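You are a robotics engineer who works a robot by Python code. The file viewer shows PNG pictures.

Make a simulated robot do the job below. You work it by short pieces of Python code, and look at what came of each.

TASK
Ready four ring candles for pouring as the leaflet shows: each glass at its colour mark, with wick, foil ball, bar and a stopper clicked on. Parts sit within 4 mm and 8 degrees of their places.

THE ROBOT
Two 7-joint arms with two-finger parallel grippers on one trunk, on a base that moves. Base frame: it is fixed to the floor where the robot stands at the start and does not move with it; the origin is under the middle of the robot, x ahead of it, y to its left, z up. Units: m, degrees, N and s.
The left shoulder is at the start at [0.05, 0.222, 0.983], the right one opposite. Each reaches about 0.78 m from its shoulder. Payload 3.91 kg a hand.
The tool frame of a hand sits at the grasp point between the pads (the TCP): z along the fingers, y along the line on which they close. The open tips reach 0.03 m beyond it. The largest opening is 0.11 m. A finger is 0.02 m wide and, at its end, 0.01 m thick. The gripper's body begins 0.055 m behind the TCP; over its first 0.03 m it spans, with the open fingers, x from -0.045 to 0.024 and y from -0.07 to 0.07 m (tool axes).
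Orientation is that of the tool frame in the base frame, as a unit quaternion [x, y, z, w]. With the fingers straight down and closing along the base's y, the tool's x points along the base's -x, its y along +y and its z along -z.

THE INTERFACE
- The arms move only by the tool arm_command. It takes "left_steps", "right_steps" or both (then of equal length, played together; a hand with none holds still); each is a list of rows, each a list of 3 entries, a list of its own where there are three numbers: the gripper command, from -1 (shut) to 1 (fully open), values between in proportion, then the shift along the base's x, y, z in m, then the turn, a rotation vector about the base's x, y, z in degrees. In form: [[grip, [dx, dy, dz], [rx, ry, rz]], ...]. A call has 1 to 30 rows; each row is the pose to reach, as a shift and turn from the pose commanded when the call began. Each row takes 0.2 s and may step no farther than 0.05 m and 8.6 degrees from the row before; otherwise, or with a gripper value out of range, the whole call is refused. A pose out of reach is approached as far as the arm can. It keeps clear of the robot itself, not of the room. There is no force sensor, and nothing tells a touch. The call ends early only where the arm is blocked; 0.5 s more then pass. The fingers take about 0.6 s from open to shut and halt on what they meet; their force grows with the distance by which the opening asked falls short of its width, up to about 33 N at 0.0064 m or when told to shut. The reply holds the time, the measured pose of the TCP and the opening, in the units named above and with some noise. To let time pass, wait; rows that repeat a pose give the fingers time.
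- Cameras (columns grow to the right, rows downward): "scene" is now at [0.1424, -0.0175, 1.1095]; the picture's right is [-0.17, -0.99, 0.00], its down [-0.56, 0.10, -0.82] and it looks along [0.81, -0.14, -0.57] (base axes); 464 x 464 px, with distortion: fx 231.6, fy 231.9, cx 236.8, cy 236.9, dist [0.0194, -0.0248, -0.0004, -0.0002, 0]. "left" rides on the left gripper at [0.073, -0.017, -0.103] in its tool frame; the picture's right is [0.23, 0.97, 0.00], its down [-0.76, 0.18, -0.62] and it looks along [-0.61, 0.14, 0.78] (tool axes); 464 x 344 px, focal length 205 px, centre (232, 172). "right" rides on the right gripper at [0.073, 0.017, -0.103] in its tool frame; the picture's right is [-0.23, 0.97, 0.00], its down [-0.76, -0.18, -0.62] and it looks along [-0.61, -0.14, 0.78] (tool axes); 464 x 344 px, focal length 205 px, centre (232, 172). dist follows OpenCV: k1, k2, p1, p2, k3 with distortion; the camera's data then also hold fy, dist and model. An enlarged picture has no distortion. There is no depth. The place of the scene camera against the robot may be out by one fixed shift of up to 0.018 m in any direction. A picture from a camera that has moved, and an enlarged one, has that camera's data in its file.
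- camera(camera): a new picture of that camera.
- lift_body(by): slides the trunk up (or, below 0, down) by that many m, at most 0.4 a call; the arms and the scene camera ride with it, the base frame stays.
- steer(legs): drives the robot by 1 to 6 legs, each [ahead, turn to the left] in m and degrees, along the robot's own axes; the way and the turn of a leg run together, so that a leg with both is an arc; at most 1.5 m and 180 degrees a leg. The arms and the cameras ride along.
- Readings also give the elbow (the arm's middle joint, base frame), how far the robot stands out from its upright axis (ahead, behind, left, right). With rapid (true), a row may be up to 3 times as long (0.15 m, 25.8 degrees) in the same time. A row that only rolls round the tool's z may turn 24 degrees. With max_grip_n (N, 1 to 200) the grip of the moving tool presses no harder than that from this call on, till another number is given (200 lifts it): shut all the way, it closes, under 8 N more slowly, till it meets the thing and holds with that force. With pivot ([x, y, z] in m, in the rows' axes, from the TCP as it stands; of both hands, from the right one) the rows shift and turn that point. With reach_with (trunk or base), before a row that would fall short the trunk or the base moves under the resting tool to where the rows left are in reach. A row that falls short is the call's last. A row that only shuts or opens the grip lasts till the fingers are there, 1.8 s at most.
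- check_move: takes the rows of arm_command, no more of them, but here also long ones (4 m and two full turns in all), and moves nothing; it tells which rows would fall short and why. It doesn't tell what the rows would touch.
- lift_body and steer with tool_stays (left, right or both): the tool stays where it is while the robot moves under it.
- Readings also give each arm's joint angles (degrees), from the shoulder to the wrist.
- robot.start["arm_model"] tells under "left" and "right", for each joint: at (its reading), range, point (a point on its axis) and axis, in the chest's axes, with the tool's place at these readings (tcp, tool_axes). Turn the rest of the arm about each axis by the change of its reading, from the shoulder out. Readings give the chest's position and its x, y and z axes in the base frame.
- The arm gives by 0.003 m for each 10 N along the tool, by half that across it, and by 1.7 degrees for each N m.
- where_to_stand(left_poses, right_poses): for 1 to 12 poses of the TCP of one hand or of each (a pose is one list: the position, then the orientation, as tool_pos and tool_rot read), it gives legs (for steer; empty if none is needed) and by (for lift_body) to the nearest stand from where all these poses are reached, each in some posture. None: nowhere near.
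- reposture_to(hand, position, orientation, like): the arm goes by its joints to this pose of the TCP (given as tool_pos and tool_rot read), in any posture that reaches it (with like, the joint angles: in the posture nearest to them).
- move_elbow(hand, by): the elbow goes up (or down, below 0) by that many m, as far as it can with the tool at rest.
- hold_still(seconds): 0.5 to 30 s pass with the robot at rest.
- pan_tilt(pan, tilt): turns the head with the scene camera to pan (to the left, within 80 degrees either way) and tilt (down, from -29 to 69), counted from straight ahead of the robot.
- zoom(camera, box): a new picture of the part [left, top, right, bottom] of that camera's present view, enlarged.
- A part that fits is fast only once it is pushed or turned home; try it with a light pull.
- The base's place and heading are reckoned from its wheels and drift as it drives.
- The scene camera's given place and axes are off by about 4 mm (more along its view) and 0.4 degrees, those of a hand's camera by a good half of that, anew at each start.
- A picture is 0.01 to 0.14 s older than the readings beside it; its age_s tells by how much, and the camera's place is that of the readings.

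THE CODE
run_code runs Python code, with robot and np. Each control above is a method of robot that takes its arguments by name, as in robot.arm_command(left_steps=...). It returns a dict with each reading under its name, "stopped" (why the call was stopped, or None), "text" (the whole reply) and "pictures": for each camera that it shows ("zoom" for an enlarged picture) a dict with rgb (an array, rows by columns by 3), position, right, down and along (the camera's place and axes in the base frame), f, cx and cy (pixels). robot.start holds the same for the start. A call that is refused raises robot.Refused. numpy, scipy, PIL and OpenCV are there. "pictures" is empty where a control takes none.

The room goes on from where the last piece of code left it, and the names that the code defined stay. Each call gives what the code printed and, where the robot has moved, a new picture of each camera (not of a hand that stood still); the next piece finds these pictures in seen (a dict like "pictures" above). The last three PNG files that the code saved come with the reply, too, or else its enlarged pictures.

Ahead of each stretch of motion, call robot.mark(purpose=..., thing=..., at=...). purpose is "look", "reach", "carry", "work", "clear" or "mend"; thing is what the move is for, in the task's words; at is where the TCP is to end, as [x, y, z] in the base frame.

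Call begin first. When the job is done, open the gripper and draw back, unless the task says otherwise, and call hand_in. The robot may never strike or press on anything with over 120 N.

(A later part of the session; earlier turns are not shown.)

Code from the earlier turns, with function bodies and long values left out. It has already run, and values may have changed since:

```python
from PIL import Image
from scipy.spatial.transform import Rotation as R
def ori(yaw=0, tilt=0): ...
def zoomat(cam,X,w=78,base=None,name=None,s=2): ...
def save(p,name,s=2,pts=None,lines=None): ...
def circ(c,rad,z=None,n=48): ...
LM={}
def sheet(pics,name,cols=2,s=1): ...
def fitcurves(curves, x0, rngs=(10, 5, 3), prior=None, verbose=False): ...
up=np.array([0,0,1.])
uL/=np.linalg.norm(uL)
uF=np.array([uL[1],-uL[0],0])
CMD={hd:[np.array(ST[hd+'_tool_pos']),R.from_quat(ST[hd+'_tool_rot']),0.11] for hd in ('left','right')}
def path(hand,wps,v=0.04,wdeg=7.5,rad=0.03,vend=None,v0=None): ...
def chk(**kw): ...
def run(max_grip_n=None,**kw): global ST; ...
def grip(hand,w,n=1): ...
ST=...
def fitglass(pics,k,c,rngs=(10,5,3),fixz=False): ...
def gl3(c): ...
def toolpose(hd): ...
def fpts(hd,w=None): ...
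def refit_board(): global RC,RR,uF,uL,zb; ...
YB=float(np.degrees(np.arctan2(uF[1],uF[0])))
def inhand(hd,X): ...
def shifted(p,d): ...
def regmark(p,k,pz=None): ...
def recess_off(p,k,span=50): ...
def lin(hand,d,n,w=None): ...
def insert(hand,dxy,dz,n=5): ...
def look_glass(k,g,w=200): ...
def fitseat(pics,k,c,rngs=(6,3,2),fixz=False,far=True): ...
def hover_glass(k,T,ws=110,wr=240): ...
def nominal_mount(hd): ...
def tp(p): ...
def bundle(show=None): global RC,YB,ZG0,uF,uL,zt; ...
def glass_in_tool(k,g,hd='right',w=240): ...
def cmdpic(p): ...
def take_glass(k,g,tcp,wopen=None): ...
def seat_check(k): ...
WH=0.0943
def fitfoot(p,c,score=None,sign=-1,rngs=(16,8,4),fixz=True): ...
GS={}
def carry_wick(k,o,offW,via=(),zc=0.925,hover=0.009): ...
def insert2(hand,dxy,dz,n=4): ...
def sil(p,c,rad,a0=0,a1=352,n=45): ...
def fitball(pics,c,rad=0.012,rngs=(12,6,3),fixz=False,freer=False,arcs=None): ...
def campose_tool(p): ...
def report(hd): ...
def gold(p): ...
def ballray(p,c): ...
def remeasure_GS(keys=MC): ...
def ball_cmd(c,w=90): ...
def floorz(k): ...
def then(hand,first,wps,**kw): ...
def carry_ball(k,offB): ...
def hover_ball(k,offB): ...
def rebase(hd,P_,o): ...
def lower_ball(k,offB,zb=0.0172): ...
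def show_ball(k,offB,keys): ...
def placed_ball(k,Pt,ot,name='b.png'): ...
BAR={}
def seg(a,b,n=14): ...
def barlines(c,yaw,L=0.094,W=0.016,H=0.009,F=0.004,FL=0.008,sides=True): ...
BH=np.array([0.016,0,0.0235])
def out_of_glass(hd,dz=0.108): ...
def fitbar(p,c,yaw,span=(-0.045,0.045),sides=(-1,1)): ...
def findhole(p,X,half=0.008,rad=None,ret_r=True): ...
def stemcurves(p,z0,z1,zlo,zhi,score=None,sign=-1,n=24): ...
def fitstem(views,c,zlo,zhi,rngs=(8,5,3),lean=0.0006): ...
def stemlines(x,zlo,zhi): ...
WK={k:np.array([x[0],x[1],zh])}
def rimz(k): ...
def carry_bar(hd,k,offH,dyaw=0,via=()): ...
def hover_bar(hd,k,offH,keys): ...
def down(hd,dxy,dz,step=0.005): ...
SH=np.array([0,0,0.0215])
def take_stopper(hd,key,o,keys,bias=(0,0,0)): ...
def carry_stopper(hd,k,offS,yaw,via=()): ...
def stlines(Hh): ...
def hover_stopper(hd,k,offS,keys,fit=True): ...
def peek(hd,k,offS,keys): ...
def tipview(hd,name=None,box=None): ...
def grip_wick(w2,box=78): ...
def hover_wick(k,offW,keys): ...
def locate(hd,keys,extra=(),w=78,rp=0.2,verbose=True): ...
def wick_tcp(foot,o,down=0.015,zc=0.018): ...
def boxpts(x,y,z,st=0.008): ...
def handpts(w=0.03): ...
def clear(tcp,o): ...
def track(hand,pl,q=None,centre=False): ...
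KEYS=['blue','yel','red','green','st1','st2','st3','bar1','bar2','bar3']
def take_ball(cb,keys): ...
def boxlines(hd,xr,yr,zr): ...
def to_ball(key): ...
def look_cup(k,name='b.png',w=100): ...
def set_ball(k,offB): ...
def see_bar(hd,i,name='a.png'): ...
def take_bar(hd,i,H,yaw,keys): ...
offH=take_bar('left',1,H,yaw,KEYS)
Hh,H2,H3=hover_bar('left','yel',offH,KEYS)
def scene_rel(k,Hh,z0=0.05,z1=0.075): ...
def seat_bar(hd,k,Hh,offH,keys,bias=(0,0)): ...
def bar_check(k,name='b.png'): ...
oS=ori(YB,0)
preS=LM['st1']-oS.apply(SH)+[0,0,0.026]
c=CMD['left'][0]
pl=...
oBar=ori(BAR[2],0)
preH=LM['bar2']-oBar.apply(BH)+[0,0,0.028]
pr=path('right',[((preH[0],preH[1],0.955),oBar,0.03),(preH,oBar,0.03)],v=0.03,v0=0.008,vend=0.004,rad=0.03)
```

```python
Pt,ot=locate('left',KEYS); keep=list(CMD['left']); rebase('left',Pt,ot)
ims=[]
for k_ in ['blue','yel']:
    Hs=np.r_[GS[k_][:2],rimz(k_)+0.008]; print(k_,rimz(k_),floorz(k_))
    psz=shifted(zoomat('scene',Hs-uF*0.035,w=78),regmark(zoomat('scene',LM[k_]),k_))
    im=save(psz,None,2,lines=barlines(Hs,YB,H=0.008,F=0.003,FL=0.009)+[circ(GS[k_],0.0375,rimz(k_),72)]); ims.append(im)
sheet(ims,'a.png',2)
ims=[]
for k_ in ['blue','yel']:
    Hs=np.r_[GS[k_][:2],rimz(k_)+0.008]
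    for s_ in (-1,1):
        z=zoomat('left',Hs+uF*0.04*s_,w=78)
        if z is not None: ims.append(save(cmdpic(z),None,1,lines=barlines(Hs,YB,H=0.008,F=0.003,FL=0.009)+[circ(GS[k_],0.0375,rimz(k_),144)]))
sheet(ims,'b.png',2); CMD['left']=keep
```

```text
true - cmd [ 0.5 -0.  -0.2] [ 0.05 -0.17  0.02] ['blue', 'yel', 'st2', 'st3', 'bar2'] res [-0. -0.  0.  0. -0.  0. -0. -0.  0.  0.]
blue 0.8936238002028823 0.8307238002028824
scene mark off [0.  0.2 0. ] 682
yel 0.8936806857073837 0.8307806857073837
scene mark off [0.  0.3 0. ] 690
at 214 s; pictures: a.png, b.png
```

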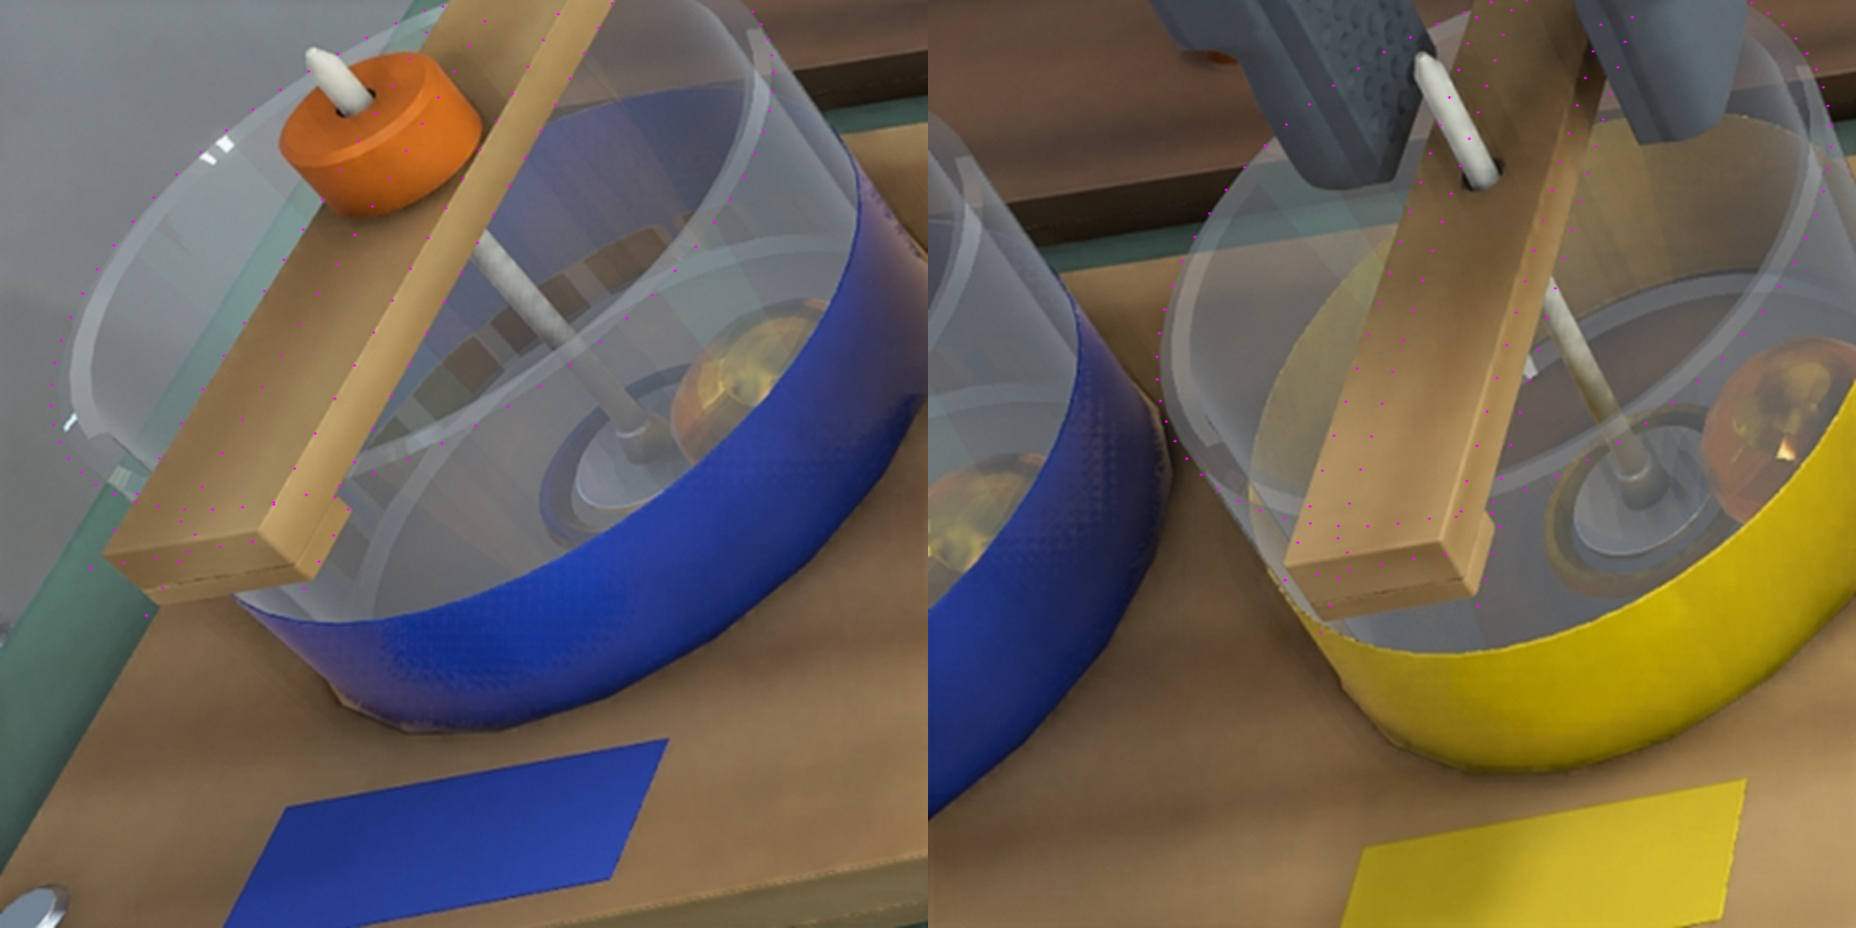

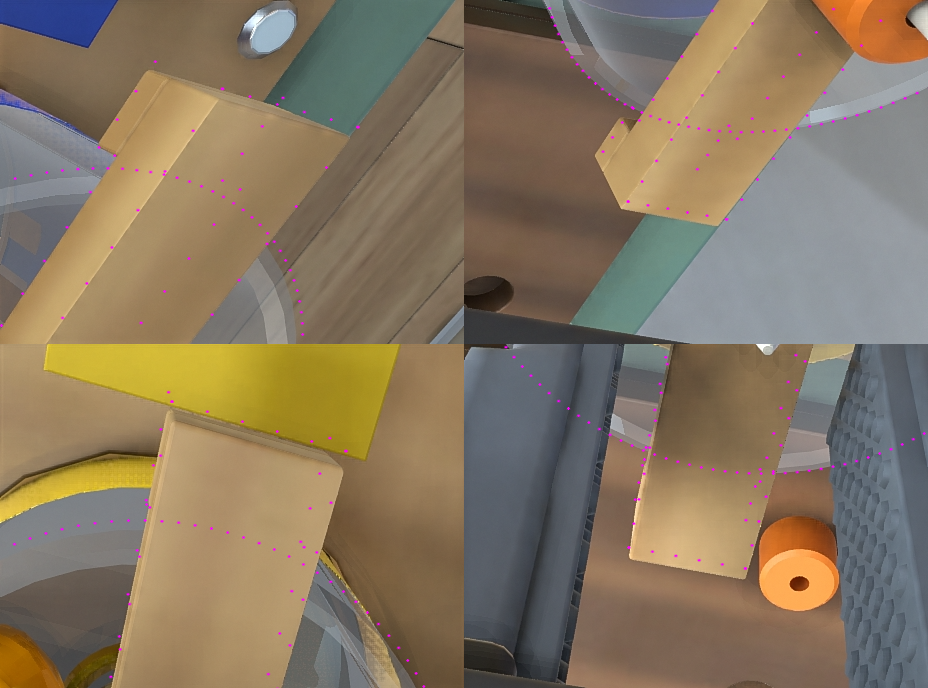

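```python
def barframe(y):
    Rb=R.from_euler('ZYX',[y[3]*10,y[4]*10,0]); return Rb.as_matrix().T
def baredges(y,which):
    e,n,u=barframe(y); c=np.array(y[:3]); L=y[5]/2; W=0.0078
    if which[0]=='s':   # long top edges: ('s',side,t0,t1)
        s=which[1]; return seg(c+e*which[2]+s*n*W,c+e*which[3]+s*n*W,24),np.tile(s*n,(24,1))
    if which[0]=='e':
        s=which[1]; return seg(c+s*e*L-n*0.006,c+s*e*L+n*0.006,14),np.tile(s*e,(14,1))
keep=list(CMD['left']); rebase('left',Pt,ot)
res={}
ims=[]
for k_ in ['blue','yel']:
    Hs=np.r_[GS[k_][:2],rimz(k_)+0.0085]+uF*0.001
    ps=shifted(zoomat('scene',Hs-uF*0.012,w=90),regmark(zoomat('scene',LM[k_]),k_))
    ph=cmdpic(zoomat('left',Hs-uF*0.008,w=200))
    def sc(p): f=p['rgb'].astype(float); return f[...,0]-f[...,2]*0.6
    cs=[(ps,lambda y:baredges(y,('s',1,-0.044,-0.012)),sc(ps),0),(ps,lambda y:baredges(y,('s',-1,-0.044,0.0)),sc(ps),0),(ps,lambda y:baredges(y,('e',-1)),sc(ps),0),
        (ph,lambda y:baredges(y,('s',1,-0.044,-0.01)),sc(ph),0),(ph,lambda y:baredges(y,('s',1,0.02,0.044)),sc(ph),0),(ph,lambda y:baredges(y,('s',-1,-0.044,0.044)),sc(ph),0),(ph,lambda y:baredges(y,('e',1)),sc(ph),0),(ph,lambda y:baredges(y,('e',-1)),sc(ph),0)]
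    if k_=='blue': cs+=[(ps,lambda y:baredges(y,('s',-1,0.015,0.044)),sc(ps),0),(ps,lambda y:baredges(y,('s',1,0.025,0.044)),sc(ps),0)]
    else: cs+=[(ps,lambda y:baredges(y,('s',1,0.012,0.044)),sc(ps),0)]
    y=fitcurves(cs,np.r_[Hs,np.radians(YB)/10,0,0.0935],rngs=(7,4,3),prior=[1,1,1,1,1,0.001],verbose=True)
    d=y[:3]-np.r_[GS[k_][:2],rimz(k_)]; print(k_,'fwd',round(d@uF*1000,2),'left',round(d@uL*1000,2),'top above rim',round(d[2]*1000,2),'yaw',round(np.degrees(y[3]*10),2),'pitch',round(np.degrees(y[4]*10),2),'L',round(y[5]*1000,1))
    Ls=[baredges(y,w)[0] for w in [('s',1,-.047,.047),('s',-1,-.047,.047),('e',1),('e',-1)]]
    ims+=[save(ps,None,2,lines=Ls),save(ph,None,2,lines=Ls)]
sheet(ims,'a.png',2); CMD['left']=keep
```

```text
scene mark off [0.  0.2 0. ] 682
med px 0.22 205
blue fwd 1.17 left -0.39 top above rim 8.27 yaw 8.68 pitch 1.13 L 95.8
scene mark off [0.  0.3 0. ] 690
med px 0.31 159
yel fwd 0.03 left 0.04 top above rim 10.29 yaw 7.97 pitch 0.03 L 93.9
at 214 s; pictures: a.png
```

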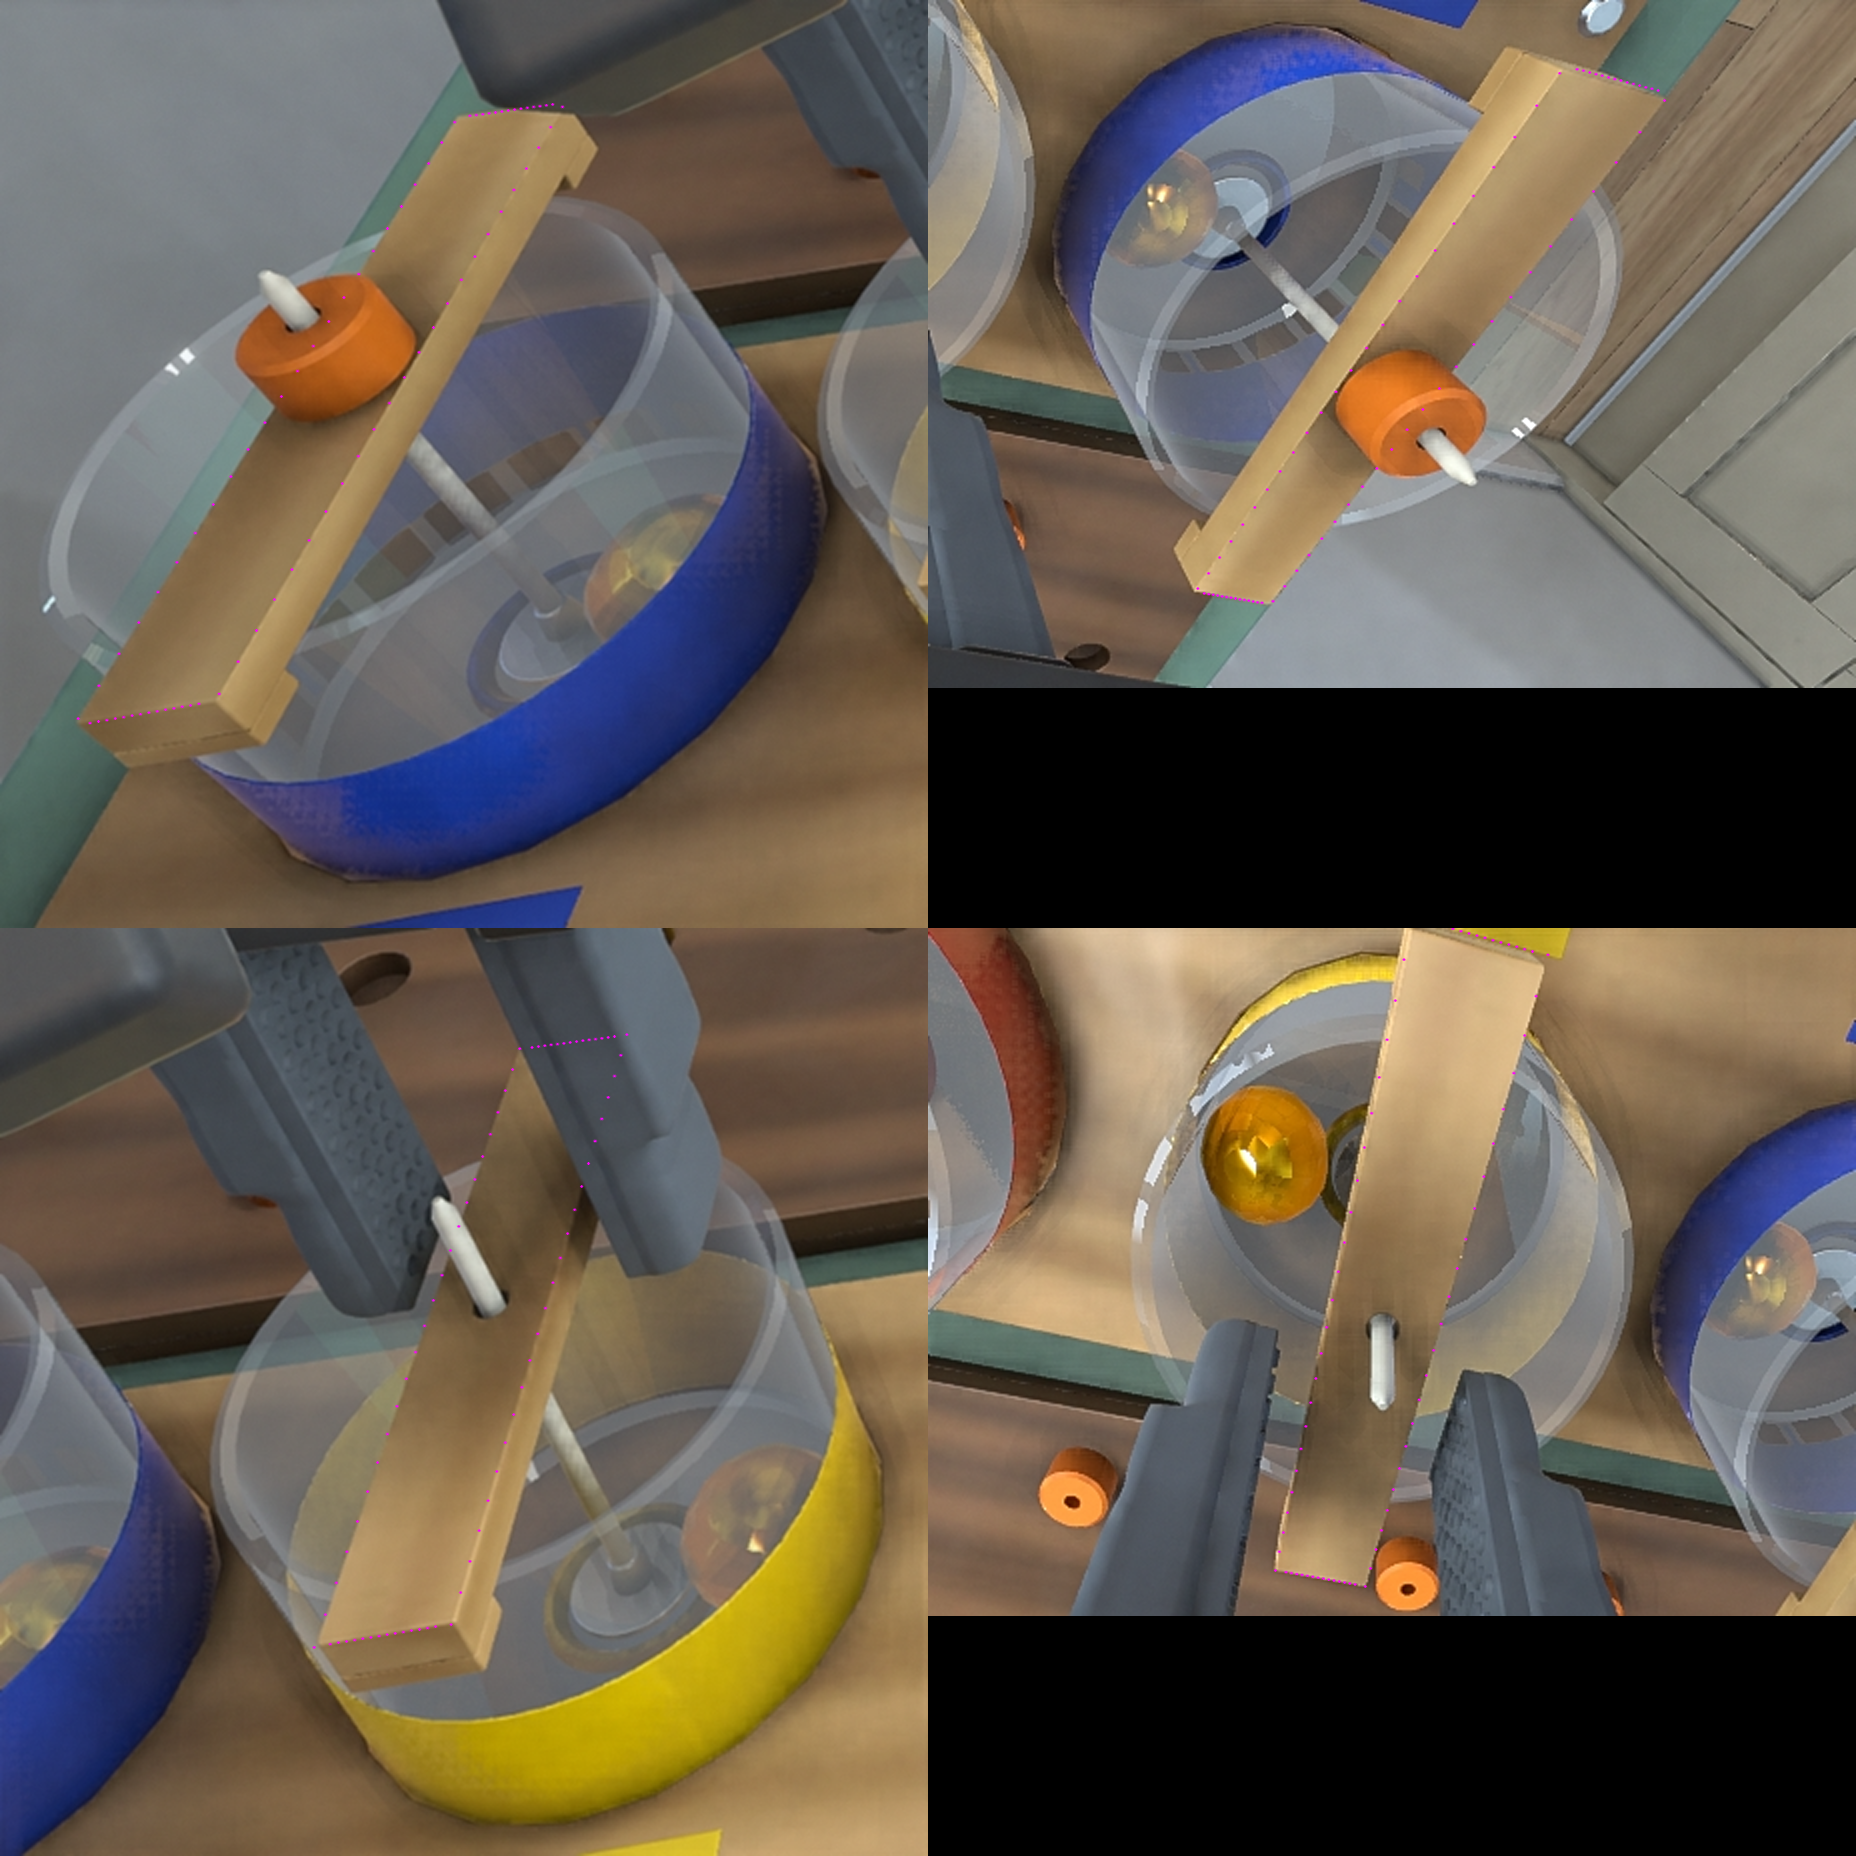

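```python
robot.mark(purpose='reach',thing='bar',at=list(map(float,preH-[0,0,0.028])))
run(left=pl,right=pr)
Pt,ot=locate('right',KEYS); rebase('right',Pt,ot)
H,yaw=see_bar('right',2)
bar_check('yel')
```

```text
left t 216.7 [0.7385 0.1359 0.8897] err mm [ 0.1 -0.8 -0.7] deg [-0.01  0.11  0.07] grip 0.0272 q [115, 40, -124, 98, 107, -72, 50] chest [0.3042, -0.1286, 1.0739]
right t 216.7 [ 0.8084 -0.1203  0.895 ] err mm [ 0.  -0.1  0.6] deg [-0.08  0.14 -0.08] grip 0.0295 q [88, 18, -84, 78, 87, -94, 96] chest [0.3042, -0.1286, 1.0739]
true - cmd [-0.3  0.1  0.2] [-0.07  0.09 -0.06] ['bar2'] res [-0. -0.]
hole [0.01 0.01 0.  ] 4.78
med px 0.2 60
side off 0.14 yaw -28.81 stored -28.75
scene mark off [0.1 0.2 0. ] 695
at 217 s; pictures: scene, right, left, a.png, b.png
```

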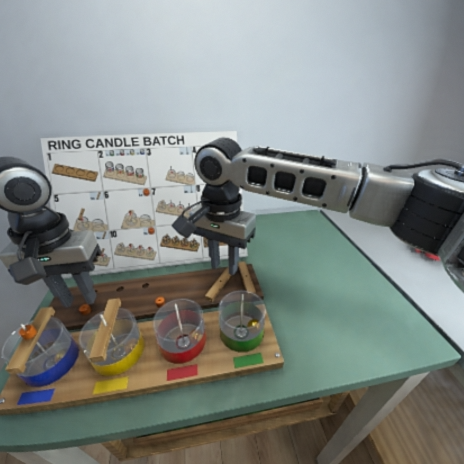

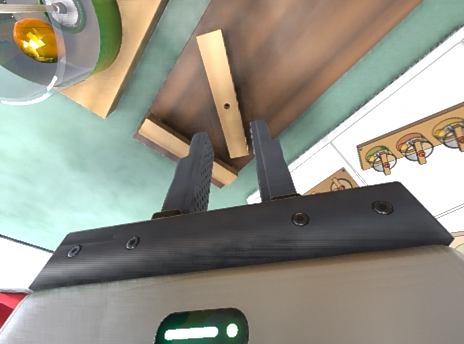

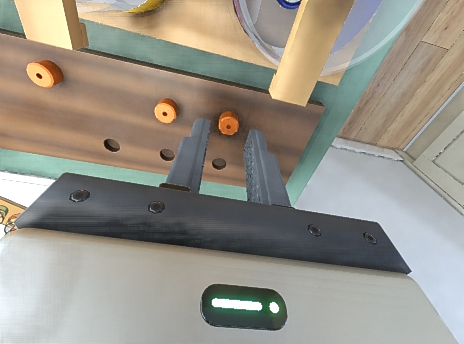

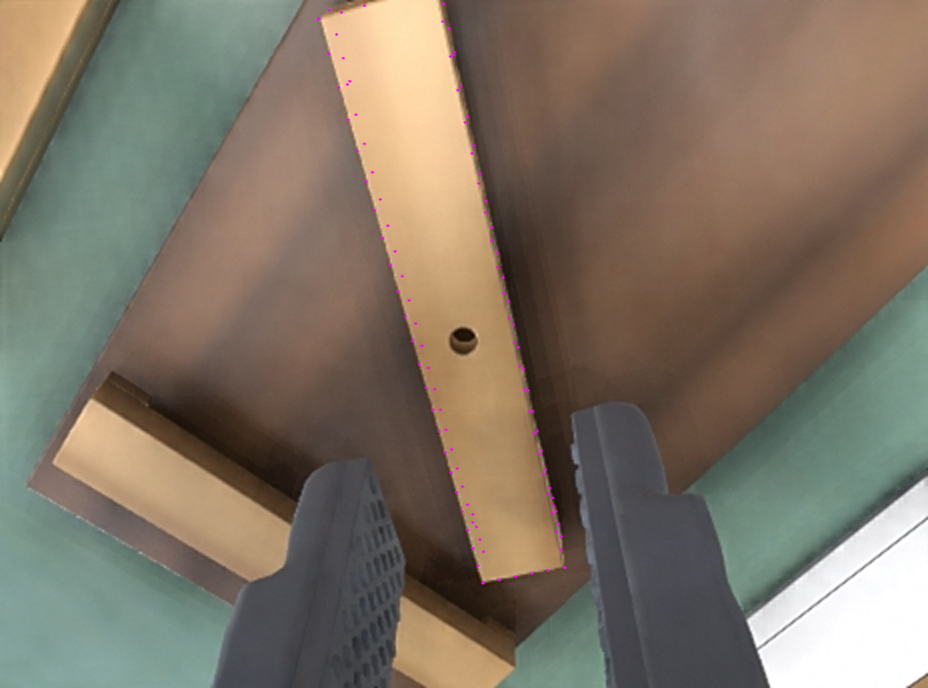

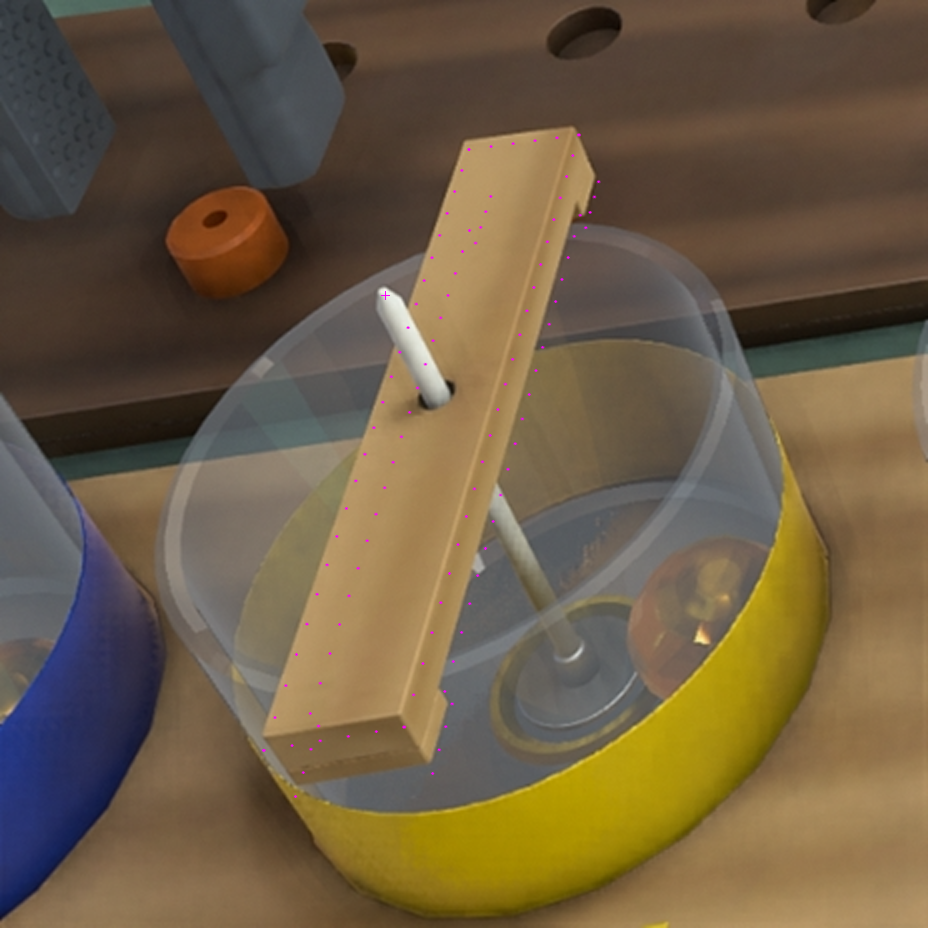

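```python
KEYS.remove('bar2')
offH=take_bar('right',2,H,yaw,KEYS)
assert np.linalg.norm(offH-BH)<0.002 and 0.013<ST['right_grip_width']<0.018
Image.open('a.png').save('c.png')
carry_bar('right','red',offH)
Hh,H2,H3=hover_bar('right','red',offH,KEYS)
scene_rel('red',Hh,0.04,0.06)
```

```text
right t 218.3 [ 0.8077 -0.1205  0.8669] err mm [-0.7 -0.3  0.5] deg [-0.08  0.14 -0.05] grip 0.0273 q [86, 18, -87, 77, 86, -91, 96] chest [0.3036, -0.1291, 1.0734]
right t 219.4 [ 0.8076 -0.1204  0.867 ] err mm [-0.8 -0.2  0.6] deg [-0.28 -0.17 -0.16] grip 0.015 q [86, 18, -87, 78, 85, -91, 96] chest [0.3037, -0.1291, 1.0734]
true - cmd [-0.5  0.1  0.3] [-0.15 -0.13 -0.08] [] res []
hole moved [-0.22 -0.21  0.  ] 4.67 in tool [15.74 -0.12 23.78]
med px 0.18 60
bar yaw -28.97 tool yaw -28.89
every row is in reach
right t 222.2 [ 0.6865 -0.0515  0.9607] err mm [ 1.  -0.6 -0.1] deg [0.34 0.02 0.07] grip 0.015 q [96, 10, -83, 94, 97, -97, 84] chest [0.3034, -0.1274, 1.0775]
true - cmd [ 0.4  0.3 -0.8] [ 0.4   0.08 -0.06] ['red', 'green', 'st1', 'st2', 'st3', 'bar3'] res [ 0.  -0.   0.1  0.   0.1  0.  -0.   0.  -0.1 -0.  -0.  -0. ]
hole seen - expected [-0.08 -0.1   0.  ] 4.74
scene mark off [-0. -0.  0.] 695
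scene hole - expected [ 0.05 -0.11  0.  ] 4.7
hole - wick tip [ 0.38  0.47 11.25] yaw 7.9 above seat 34.7
scene mark off [-0. -0.  0.] 695
med px 0.26 52
across view (right +): wick seen-stored 0.87 hole seen-stored 0.15 e [ 0.33 -0.94  0.  ]
scene mark off [-0. -0.  0.] 695
med px 0.37 52
across view (right +): wick seen-stored 0.89 hole seen-stored 0.14 e [ 0.33 -0.94  0.  ]
at 222 s; pictures: scene, right, c.png, a.png, b.png
```

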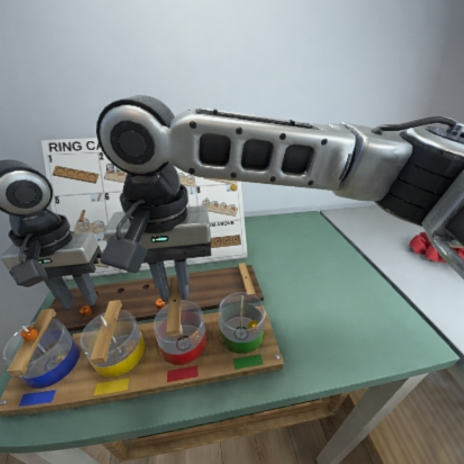

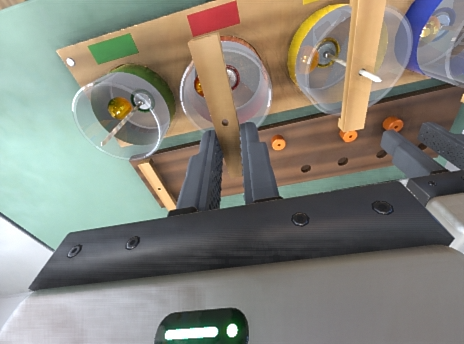

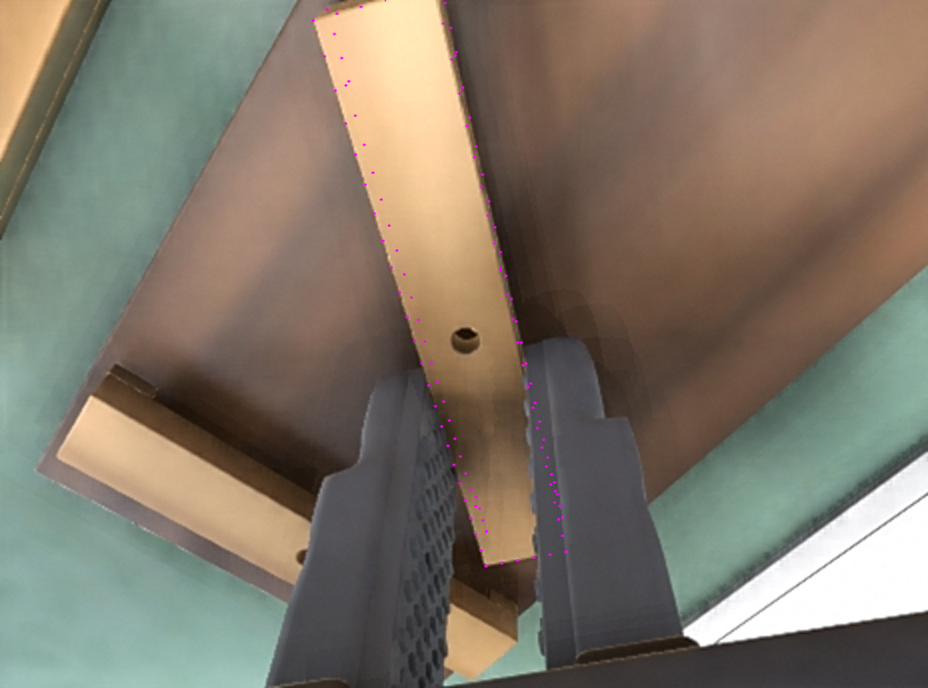

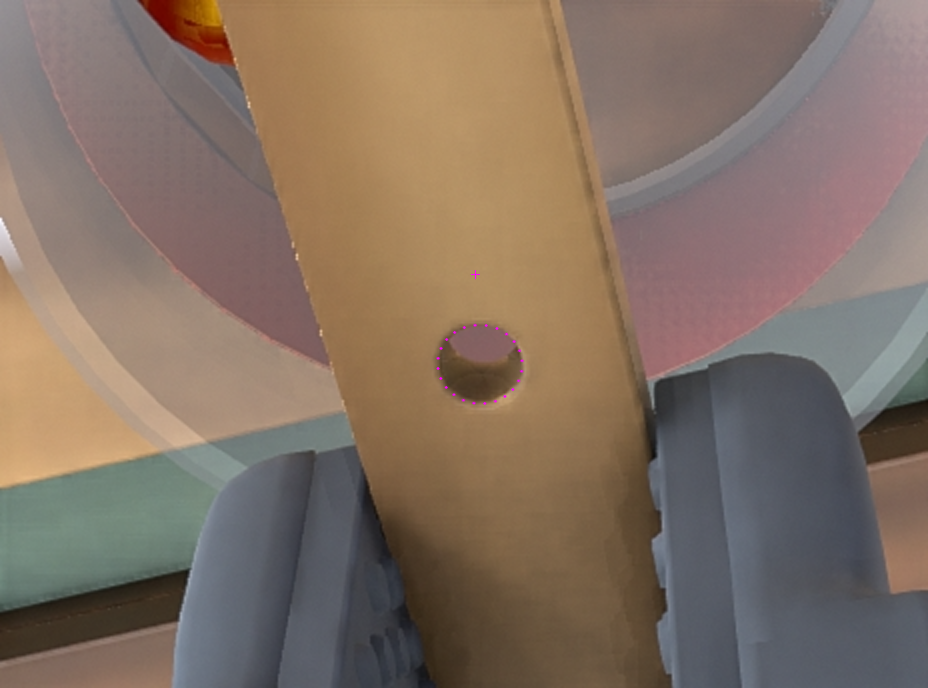

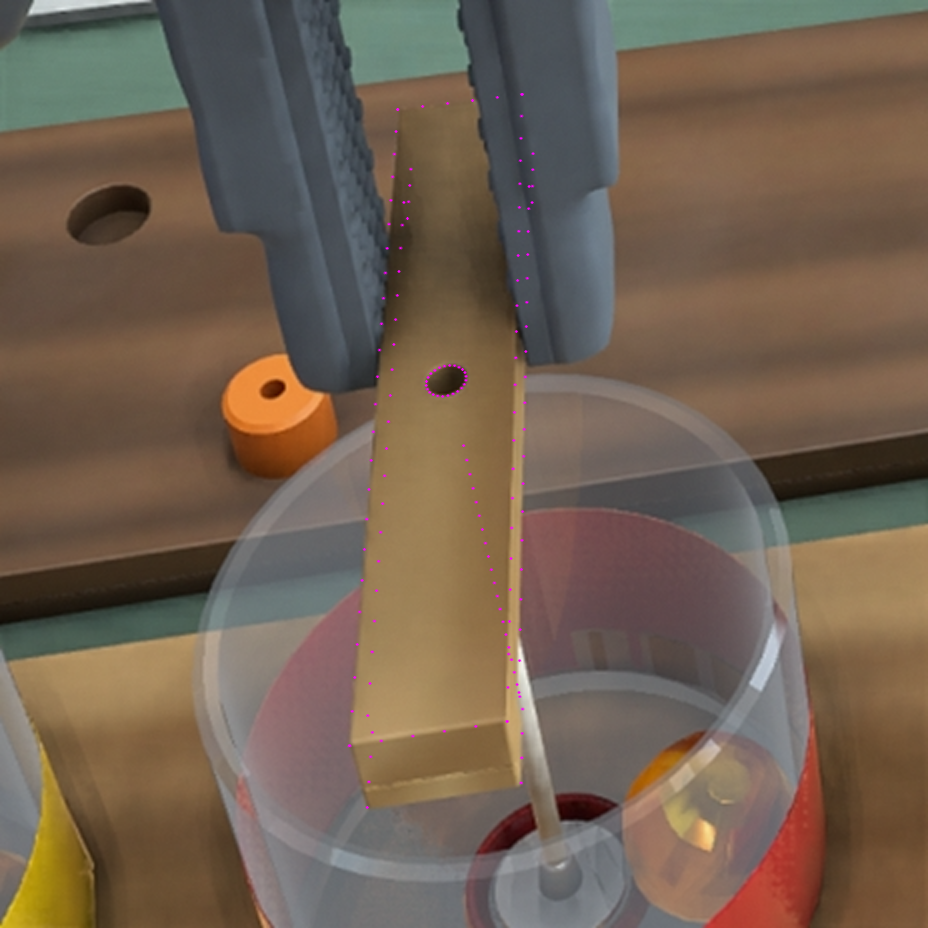

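```python
scene_rel('red',Hh,0.012,0.033)
z=zoomat('right',WK['green'],w=78); save(cmdpic(z),'c.png',2,pts=[WK['green']-[0,0,dz] for dz in (0,0.01,0.02)])
```

```text
scene mark off [-0. -0.  0.] 695
med px 0.23 34
across view (right +): wick seen-stored -0.61 hole seen-stored 0.14 e [ 0.33 -0.94  0.  ]
scene mark off [-0. -0.  0.] 696
med px 0.24 33
across view (right +): wick seen-stored -0.0 hole seen-stored 0.15 e [ 0.33 -0.94  0.  ]
at 222 s; pictures: c.png
```

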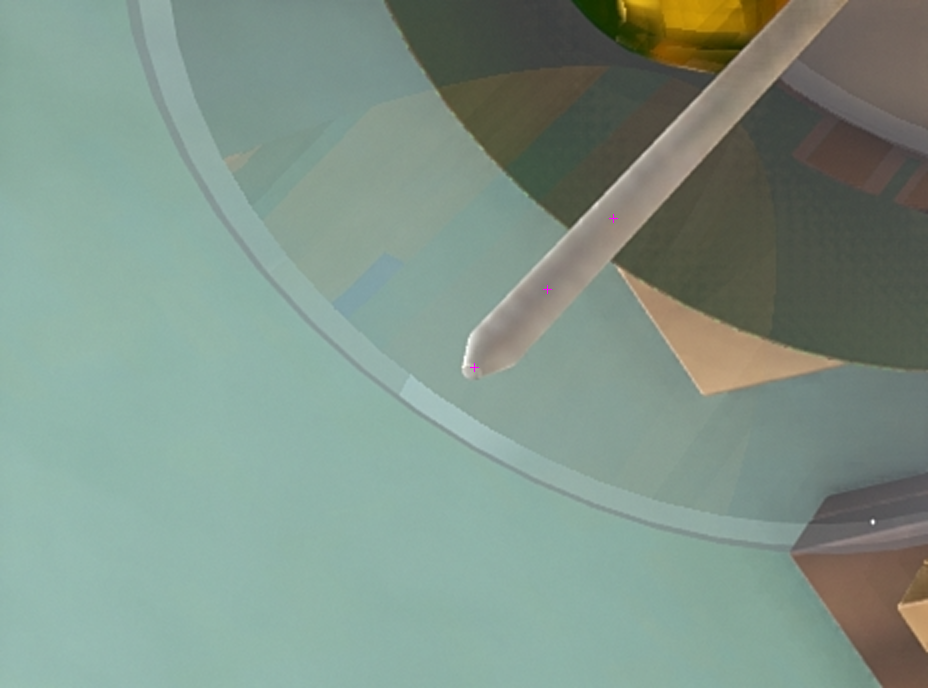

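```python
seat_bar('right','red',Hh,offH,KEYS,bias=(0.0001,0.0002))
```

```text
right t 224.3 [ 0.6869 -0.051   0.927 ] err mm [ 1.2 -0.1  1.3] deg [-0.06 -0.06 -0.1 ] grip 0.015 q [93, 11, -86, 96, 93, -94, 85] chest [0.3034, -0.1274, 1.0774]
true - cmd [ 0.5 -0.9  0.4] [ 0.01 -0.02 -0.02] ['red', 'green', 'st1', 'st3', 'bar3'] res [ 0.   0.1  0.  -0.   0.1 -0.  -0.1 -0.1 -0.  -0. ]
hole - wick [ 0.64 -0.65] hole - glass [ 0.31 -1.09] above seat 0.72
scene mark off [-0.1  0.   0. ] 696
at 224 s; pictures: scene, right, a.png, b.png
```

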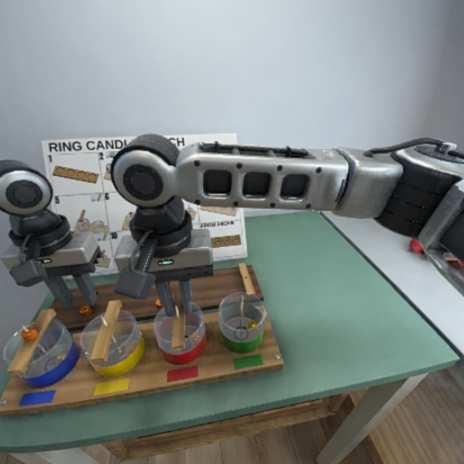

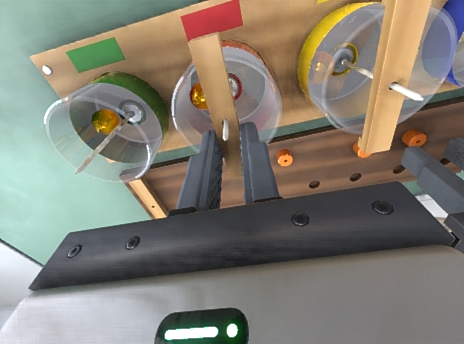

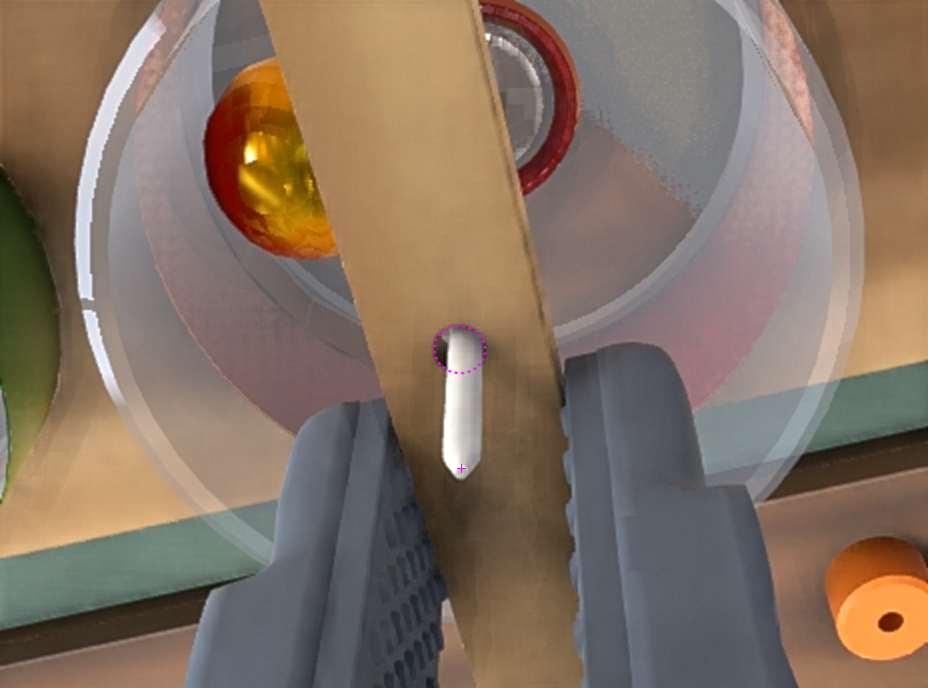

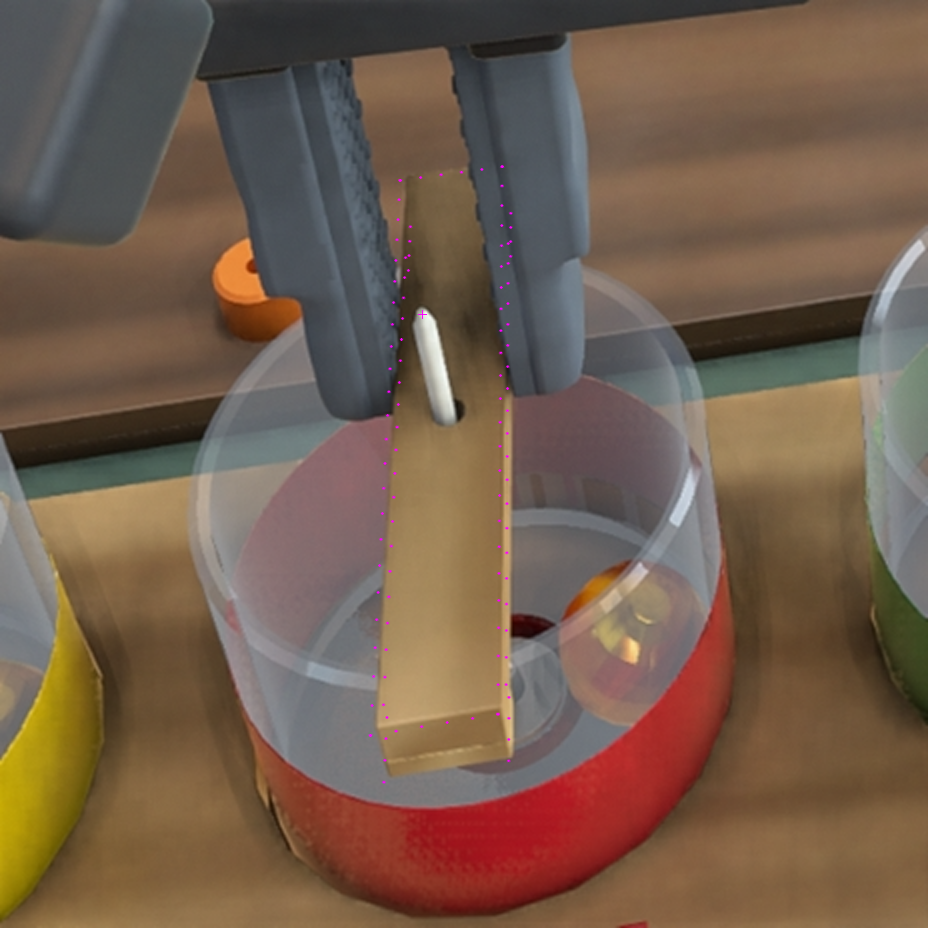

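```python
robot.mark(purpose='clear',thing='bar',at=list(map(float,CMD['right'][0]+[0,0,0.05])))
run(right=grip('right',0.027,3))
oBar=ori(BAR[3],0); preH=LM['bar3']-oBar.apply(BH)+[0,0,0.028]; c=CMD['right'][0]
pr=path('right',[((c[0],c[1],0.975),None),((preH[0],preH[1],0.965),oBar,0.03),(preH,oBar,0.03)],v=0.03,v0=0.006,vend=0.004,rad=0.016)
for p_,o_,w_ in pr: print(p_.round(3),end=' ')
chk(right=pr+[(preH-[0,0,0.028],oBar,0.03)]); print(clear(preH-[0,0,0.028],oBar))
robot.mark(purpose='reach',thing='bar',at=list(map(float,preH-[0,0,0.028])))
run(right=pr)
Pt,ot=locate('right',KEYS); rebase('right',Pt,ot)
H,yaw=see_bar('right',3)
bar_check('red')
```

```text
right t 225.3 [ 0.6869 -0.0511  0.9269] err mm [0.7 0.6 0.8] deg [-0.07 -0.03 -0.09] grip 0.0271 q [92, 11, -86, 96, 93, -94, 85] chest [0.3034, -0.1274, 1.0774]
[ 0.686 -0.052  0.939] [ 0.686 -0.052  0.963] [ 0.7   -0.063  0.974] [ 0.724 -0.082  0.972] [ 0.747 -0.101  0.971] [ 0.77  -0.12   0.969] [ 0.793 -0.139  0.967] [ 0.815 -0.158  0.965] [ 0.823 -0.164  0.944] [ 0.823 -0.164  0.919] [ 0.823 -0.164  0.902] [ 0.823 -0.164  0.894] every row is in reach
{'fingers': (62, 280, 16), 'body': (71, 245, 101), 'wrist': (92, 243, 146), 'cam': (178, 348, 136)}
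right t 228.2 [ 0.8232 -0.1647  0.895 ] err mm [ 0.2 -0.4  0.6] deg [-0.12  0.11  0.24] grip 0.033 q [89, 24, -87, 79, 89, -93, 54] chest [0.3042, -0.1287, 1.0756]
true - cmd [-0.4 -0.1  0.3] [-0.08  0.08  0.16] ['bar3'] res [ 0. -0.]
hole [-0.03  0.01  0.  ] 4.7
med px 0.21 60
side off 0.03 yaw 8.71 stored 7.9
scene mark off [ 0.1 -0.   0. ] 701
at 228 s; pictures: scene, right, a.png, b.png
```

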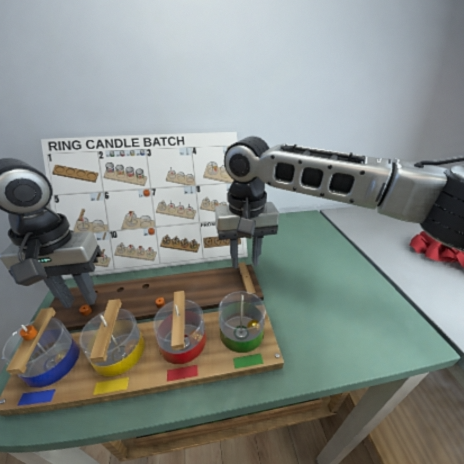

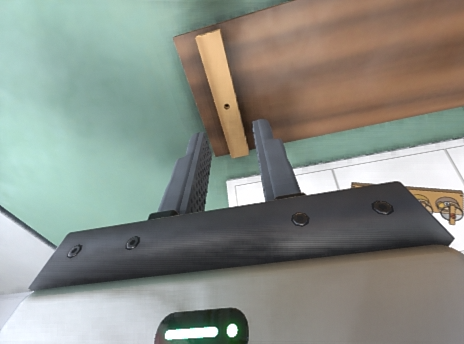

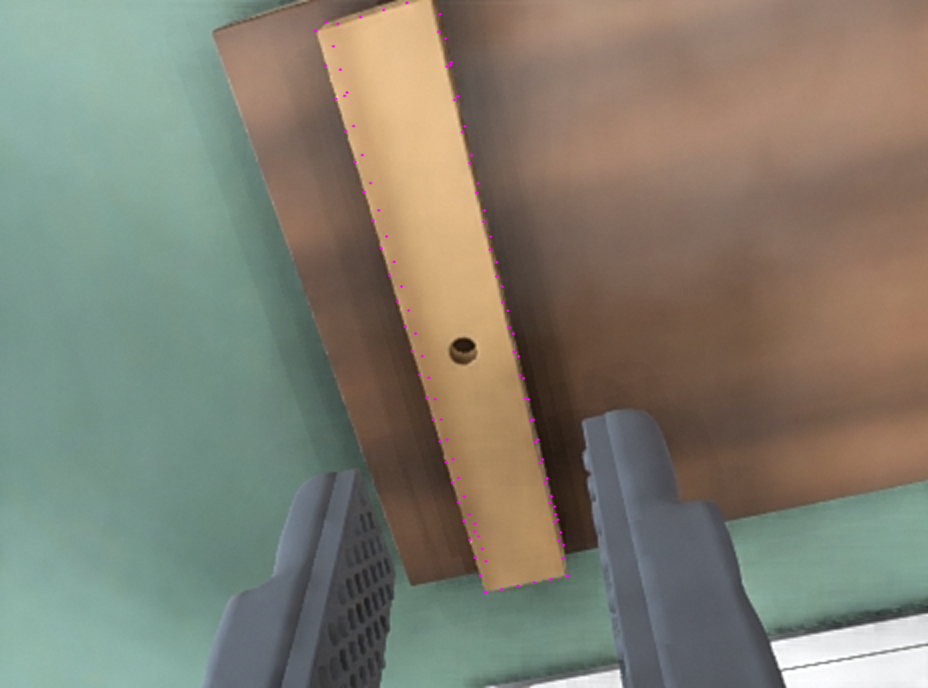

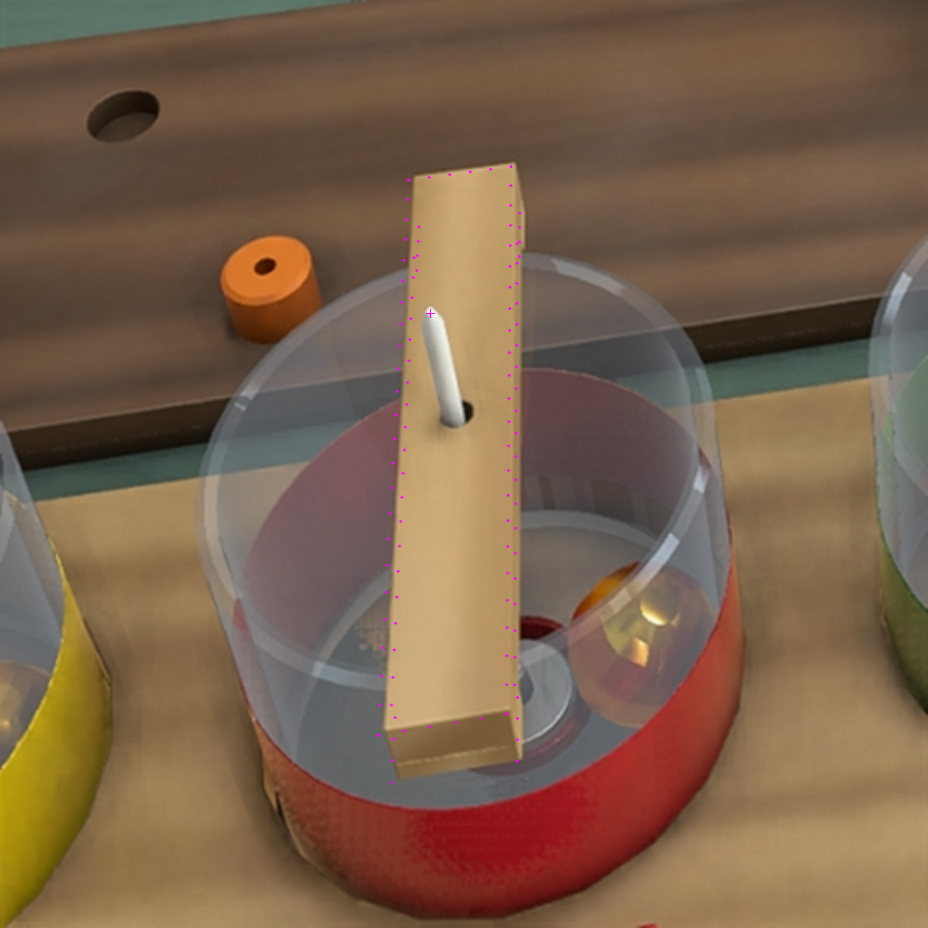

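```python
KEYS.remove('bar3')
offH=take_bar('right',3,H,yaw,KEYS)
assert np.linalg.norm(offH-BH)<0.002 and 0.013<ST['right_grip_width']<0.018
carry_bar('right','green',offH)
Hh,H2,H3=hover_bar('right','green',offH,KEYS)
z=zoomat('right',WK['red'],w=78); save(cmdpic(z),'c.png',2,pts=[WK['red']-[0,0,dz] for dz in (0,0.01,0.02)])
```

```text
right t 229.6 [ 0.8233 -0.1636  0.8663] err mm [ 0.4  0.4 -0.1] deg [-0.11 -0.01  0.01] grip 0.0266 q [86, 24, -88, 79, 87, -90, 54] chest [0.3042, -0.1287, 1.0756]
right t 230.7 [ 0.8233 -0.1636  0.8662] err mm [ 0.4  0.4 -0.2] deg [-0.11 -0.01  0.01] grip 0.0152 q [86, 24, -88, 79, 87, -90, 54] chest [0.3042, -0.1287, 1.0756]
true - cmd [ 0.3 -0.1  0.2] [-0.09  0.03 -0.01] [] res []
hole moved [ 0.47 -0.34  0.  ] 4.69 in tool [15.9  -0.28 23.72]
med px 0.23 60
bar yaw 8.83 tool yaw 8.7
every row is in reach
right t 233.3 [ 0.6991 -0.1461  0.9611] err mm [-1.1  0.1  0.3] deg [-0.11 -0.12  0.07] grip 0.0152 q [96, 28, -82, 107, 98, -99, 79] chest [0.3039, -0.1296, 1.0733]
true - cmd [-0.8  0.4 -0.3] [-0.11 -0.08  0.17] ['green', 'st2', 'st3'] res [ 0.   0.1  0.   0.  -0.  -0.1]
hole seen - expected [0.02 0.07 0.  ] 4.69
scene mark off [-0.  0. -0.] 677
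scene hole - expected [ 0.09 -0.1   0.  ] 4.66
hole - wick tip [-0.76  0.29 11.67] yaw 8.12 above seat 35.1
at 233 s; pictures: scene, right, a.png, b.png, c.png
```

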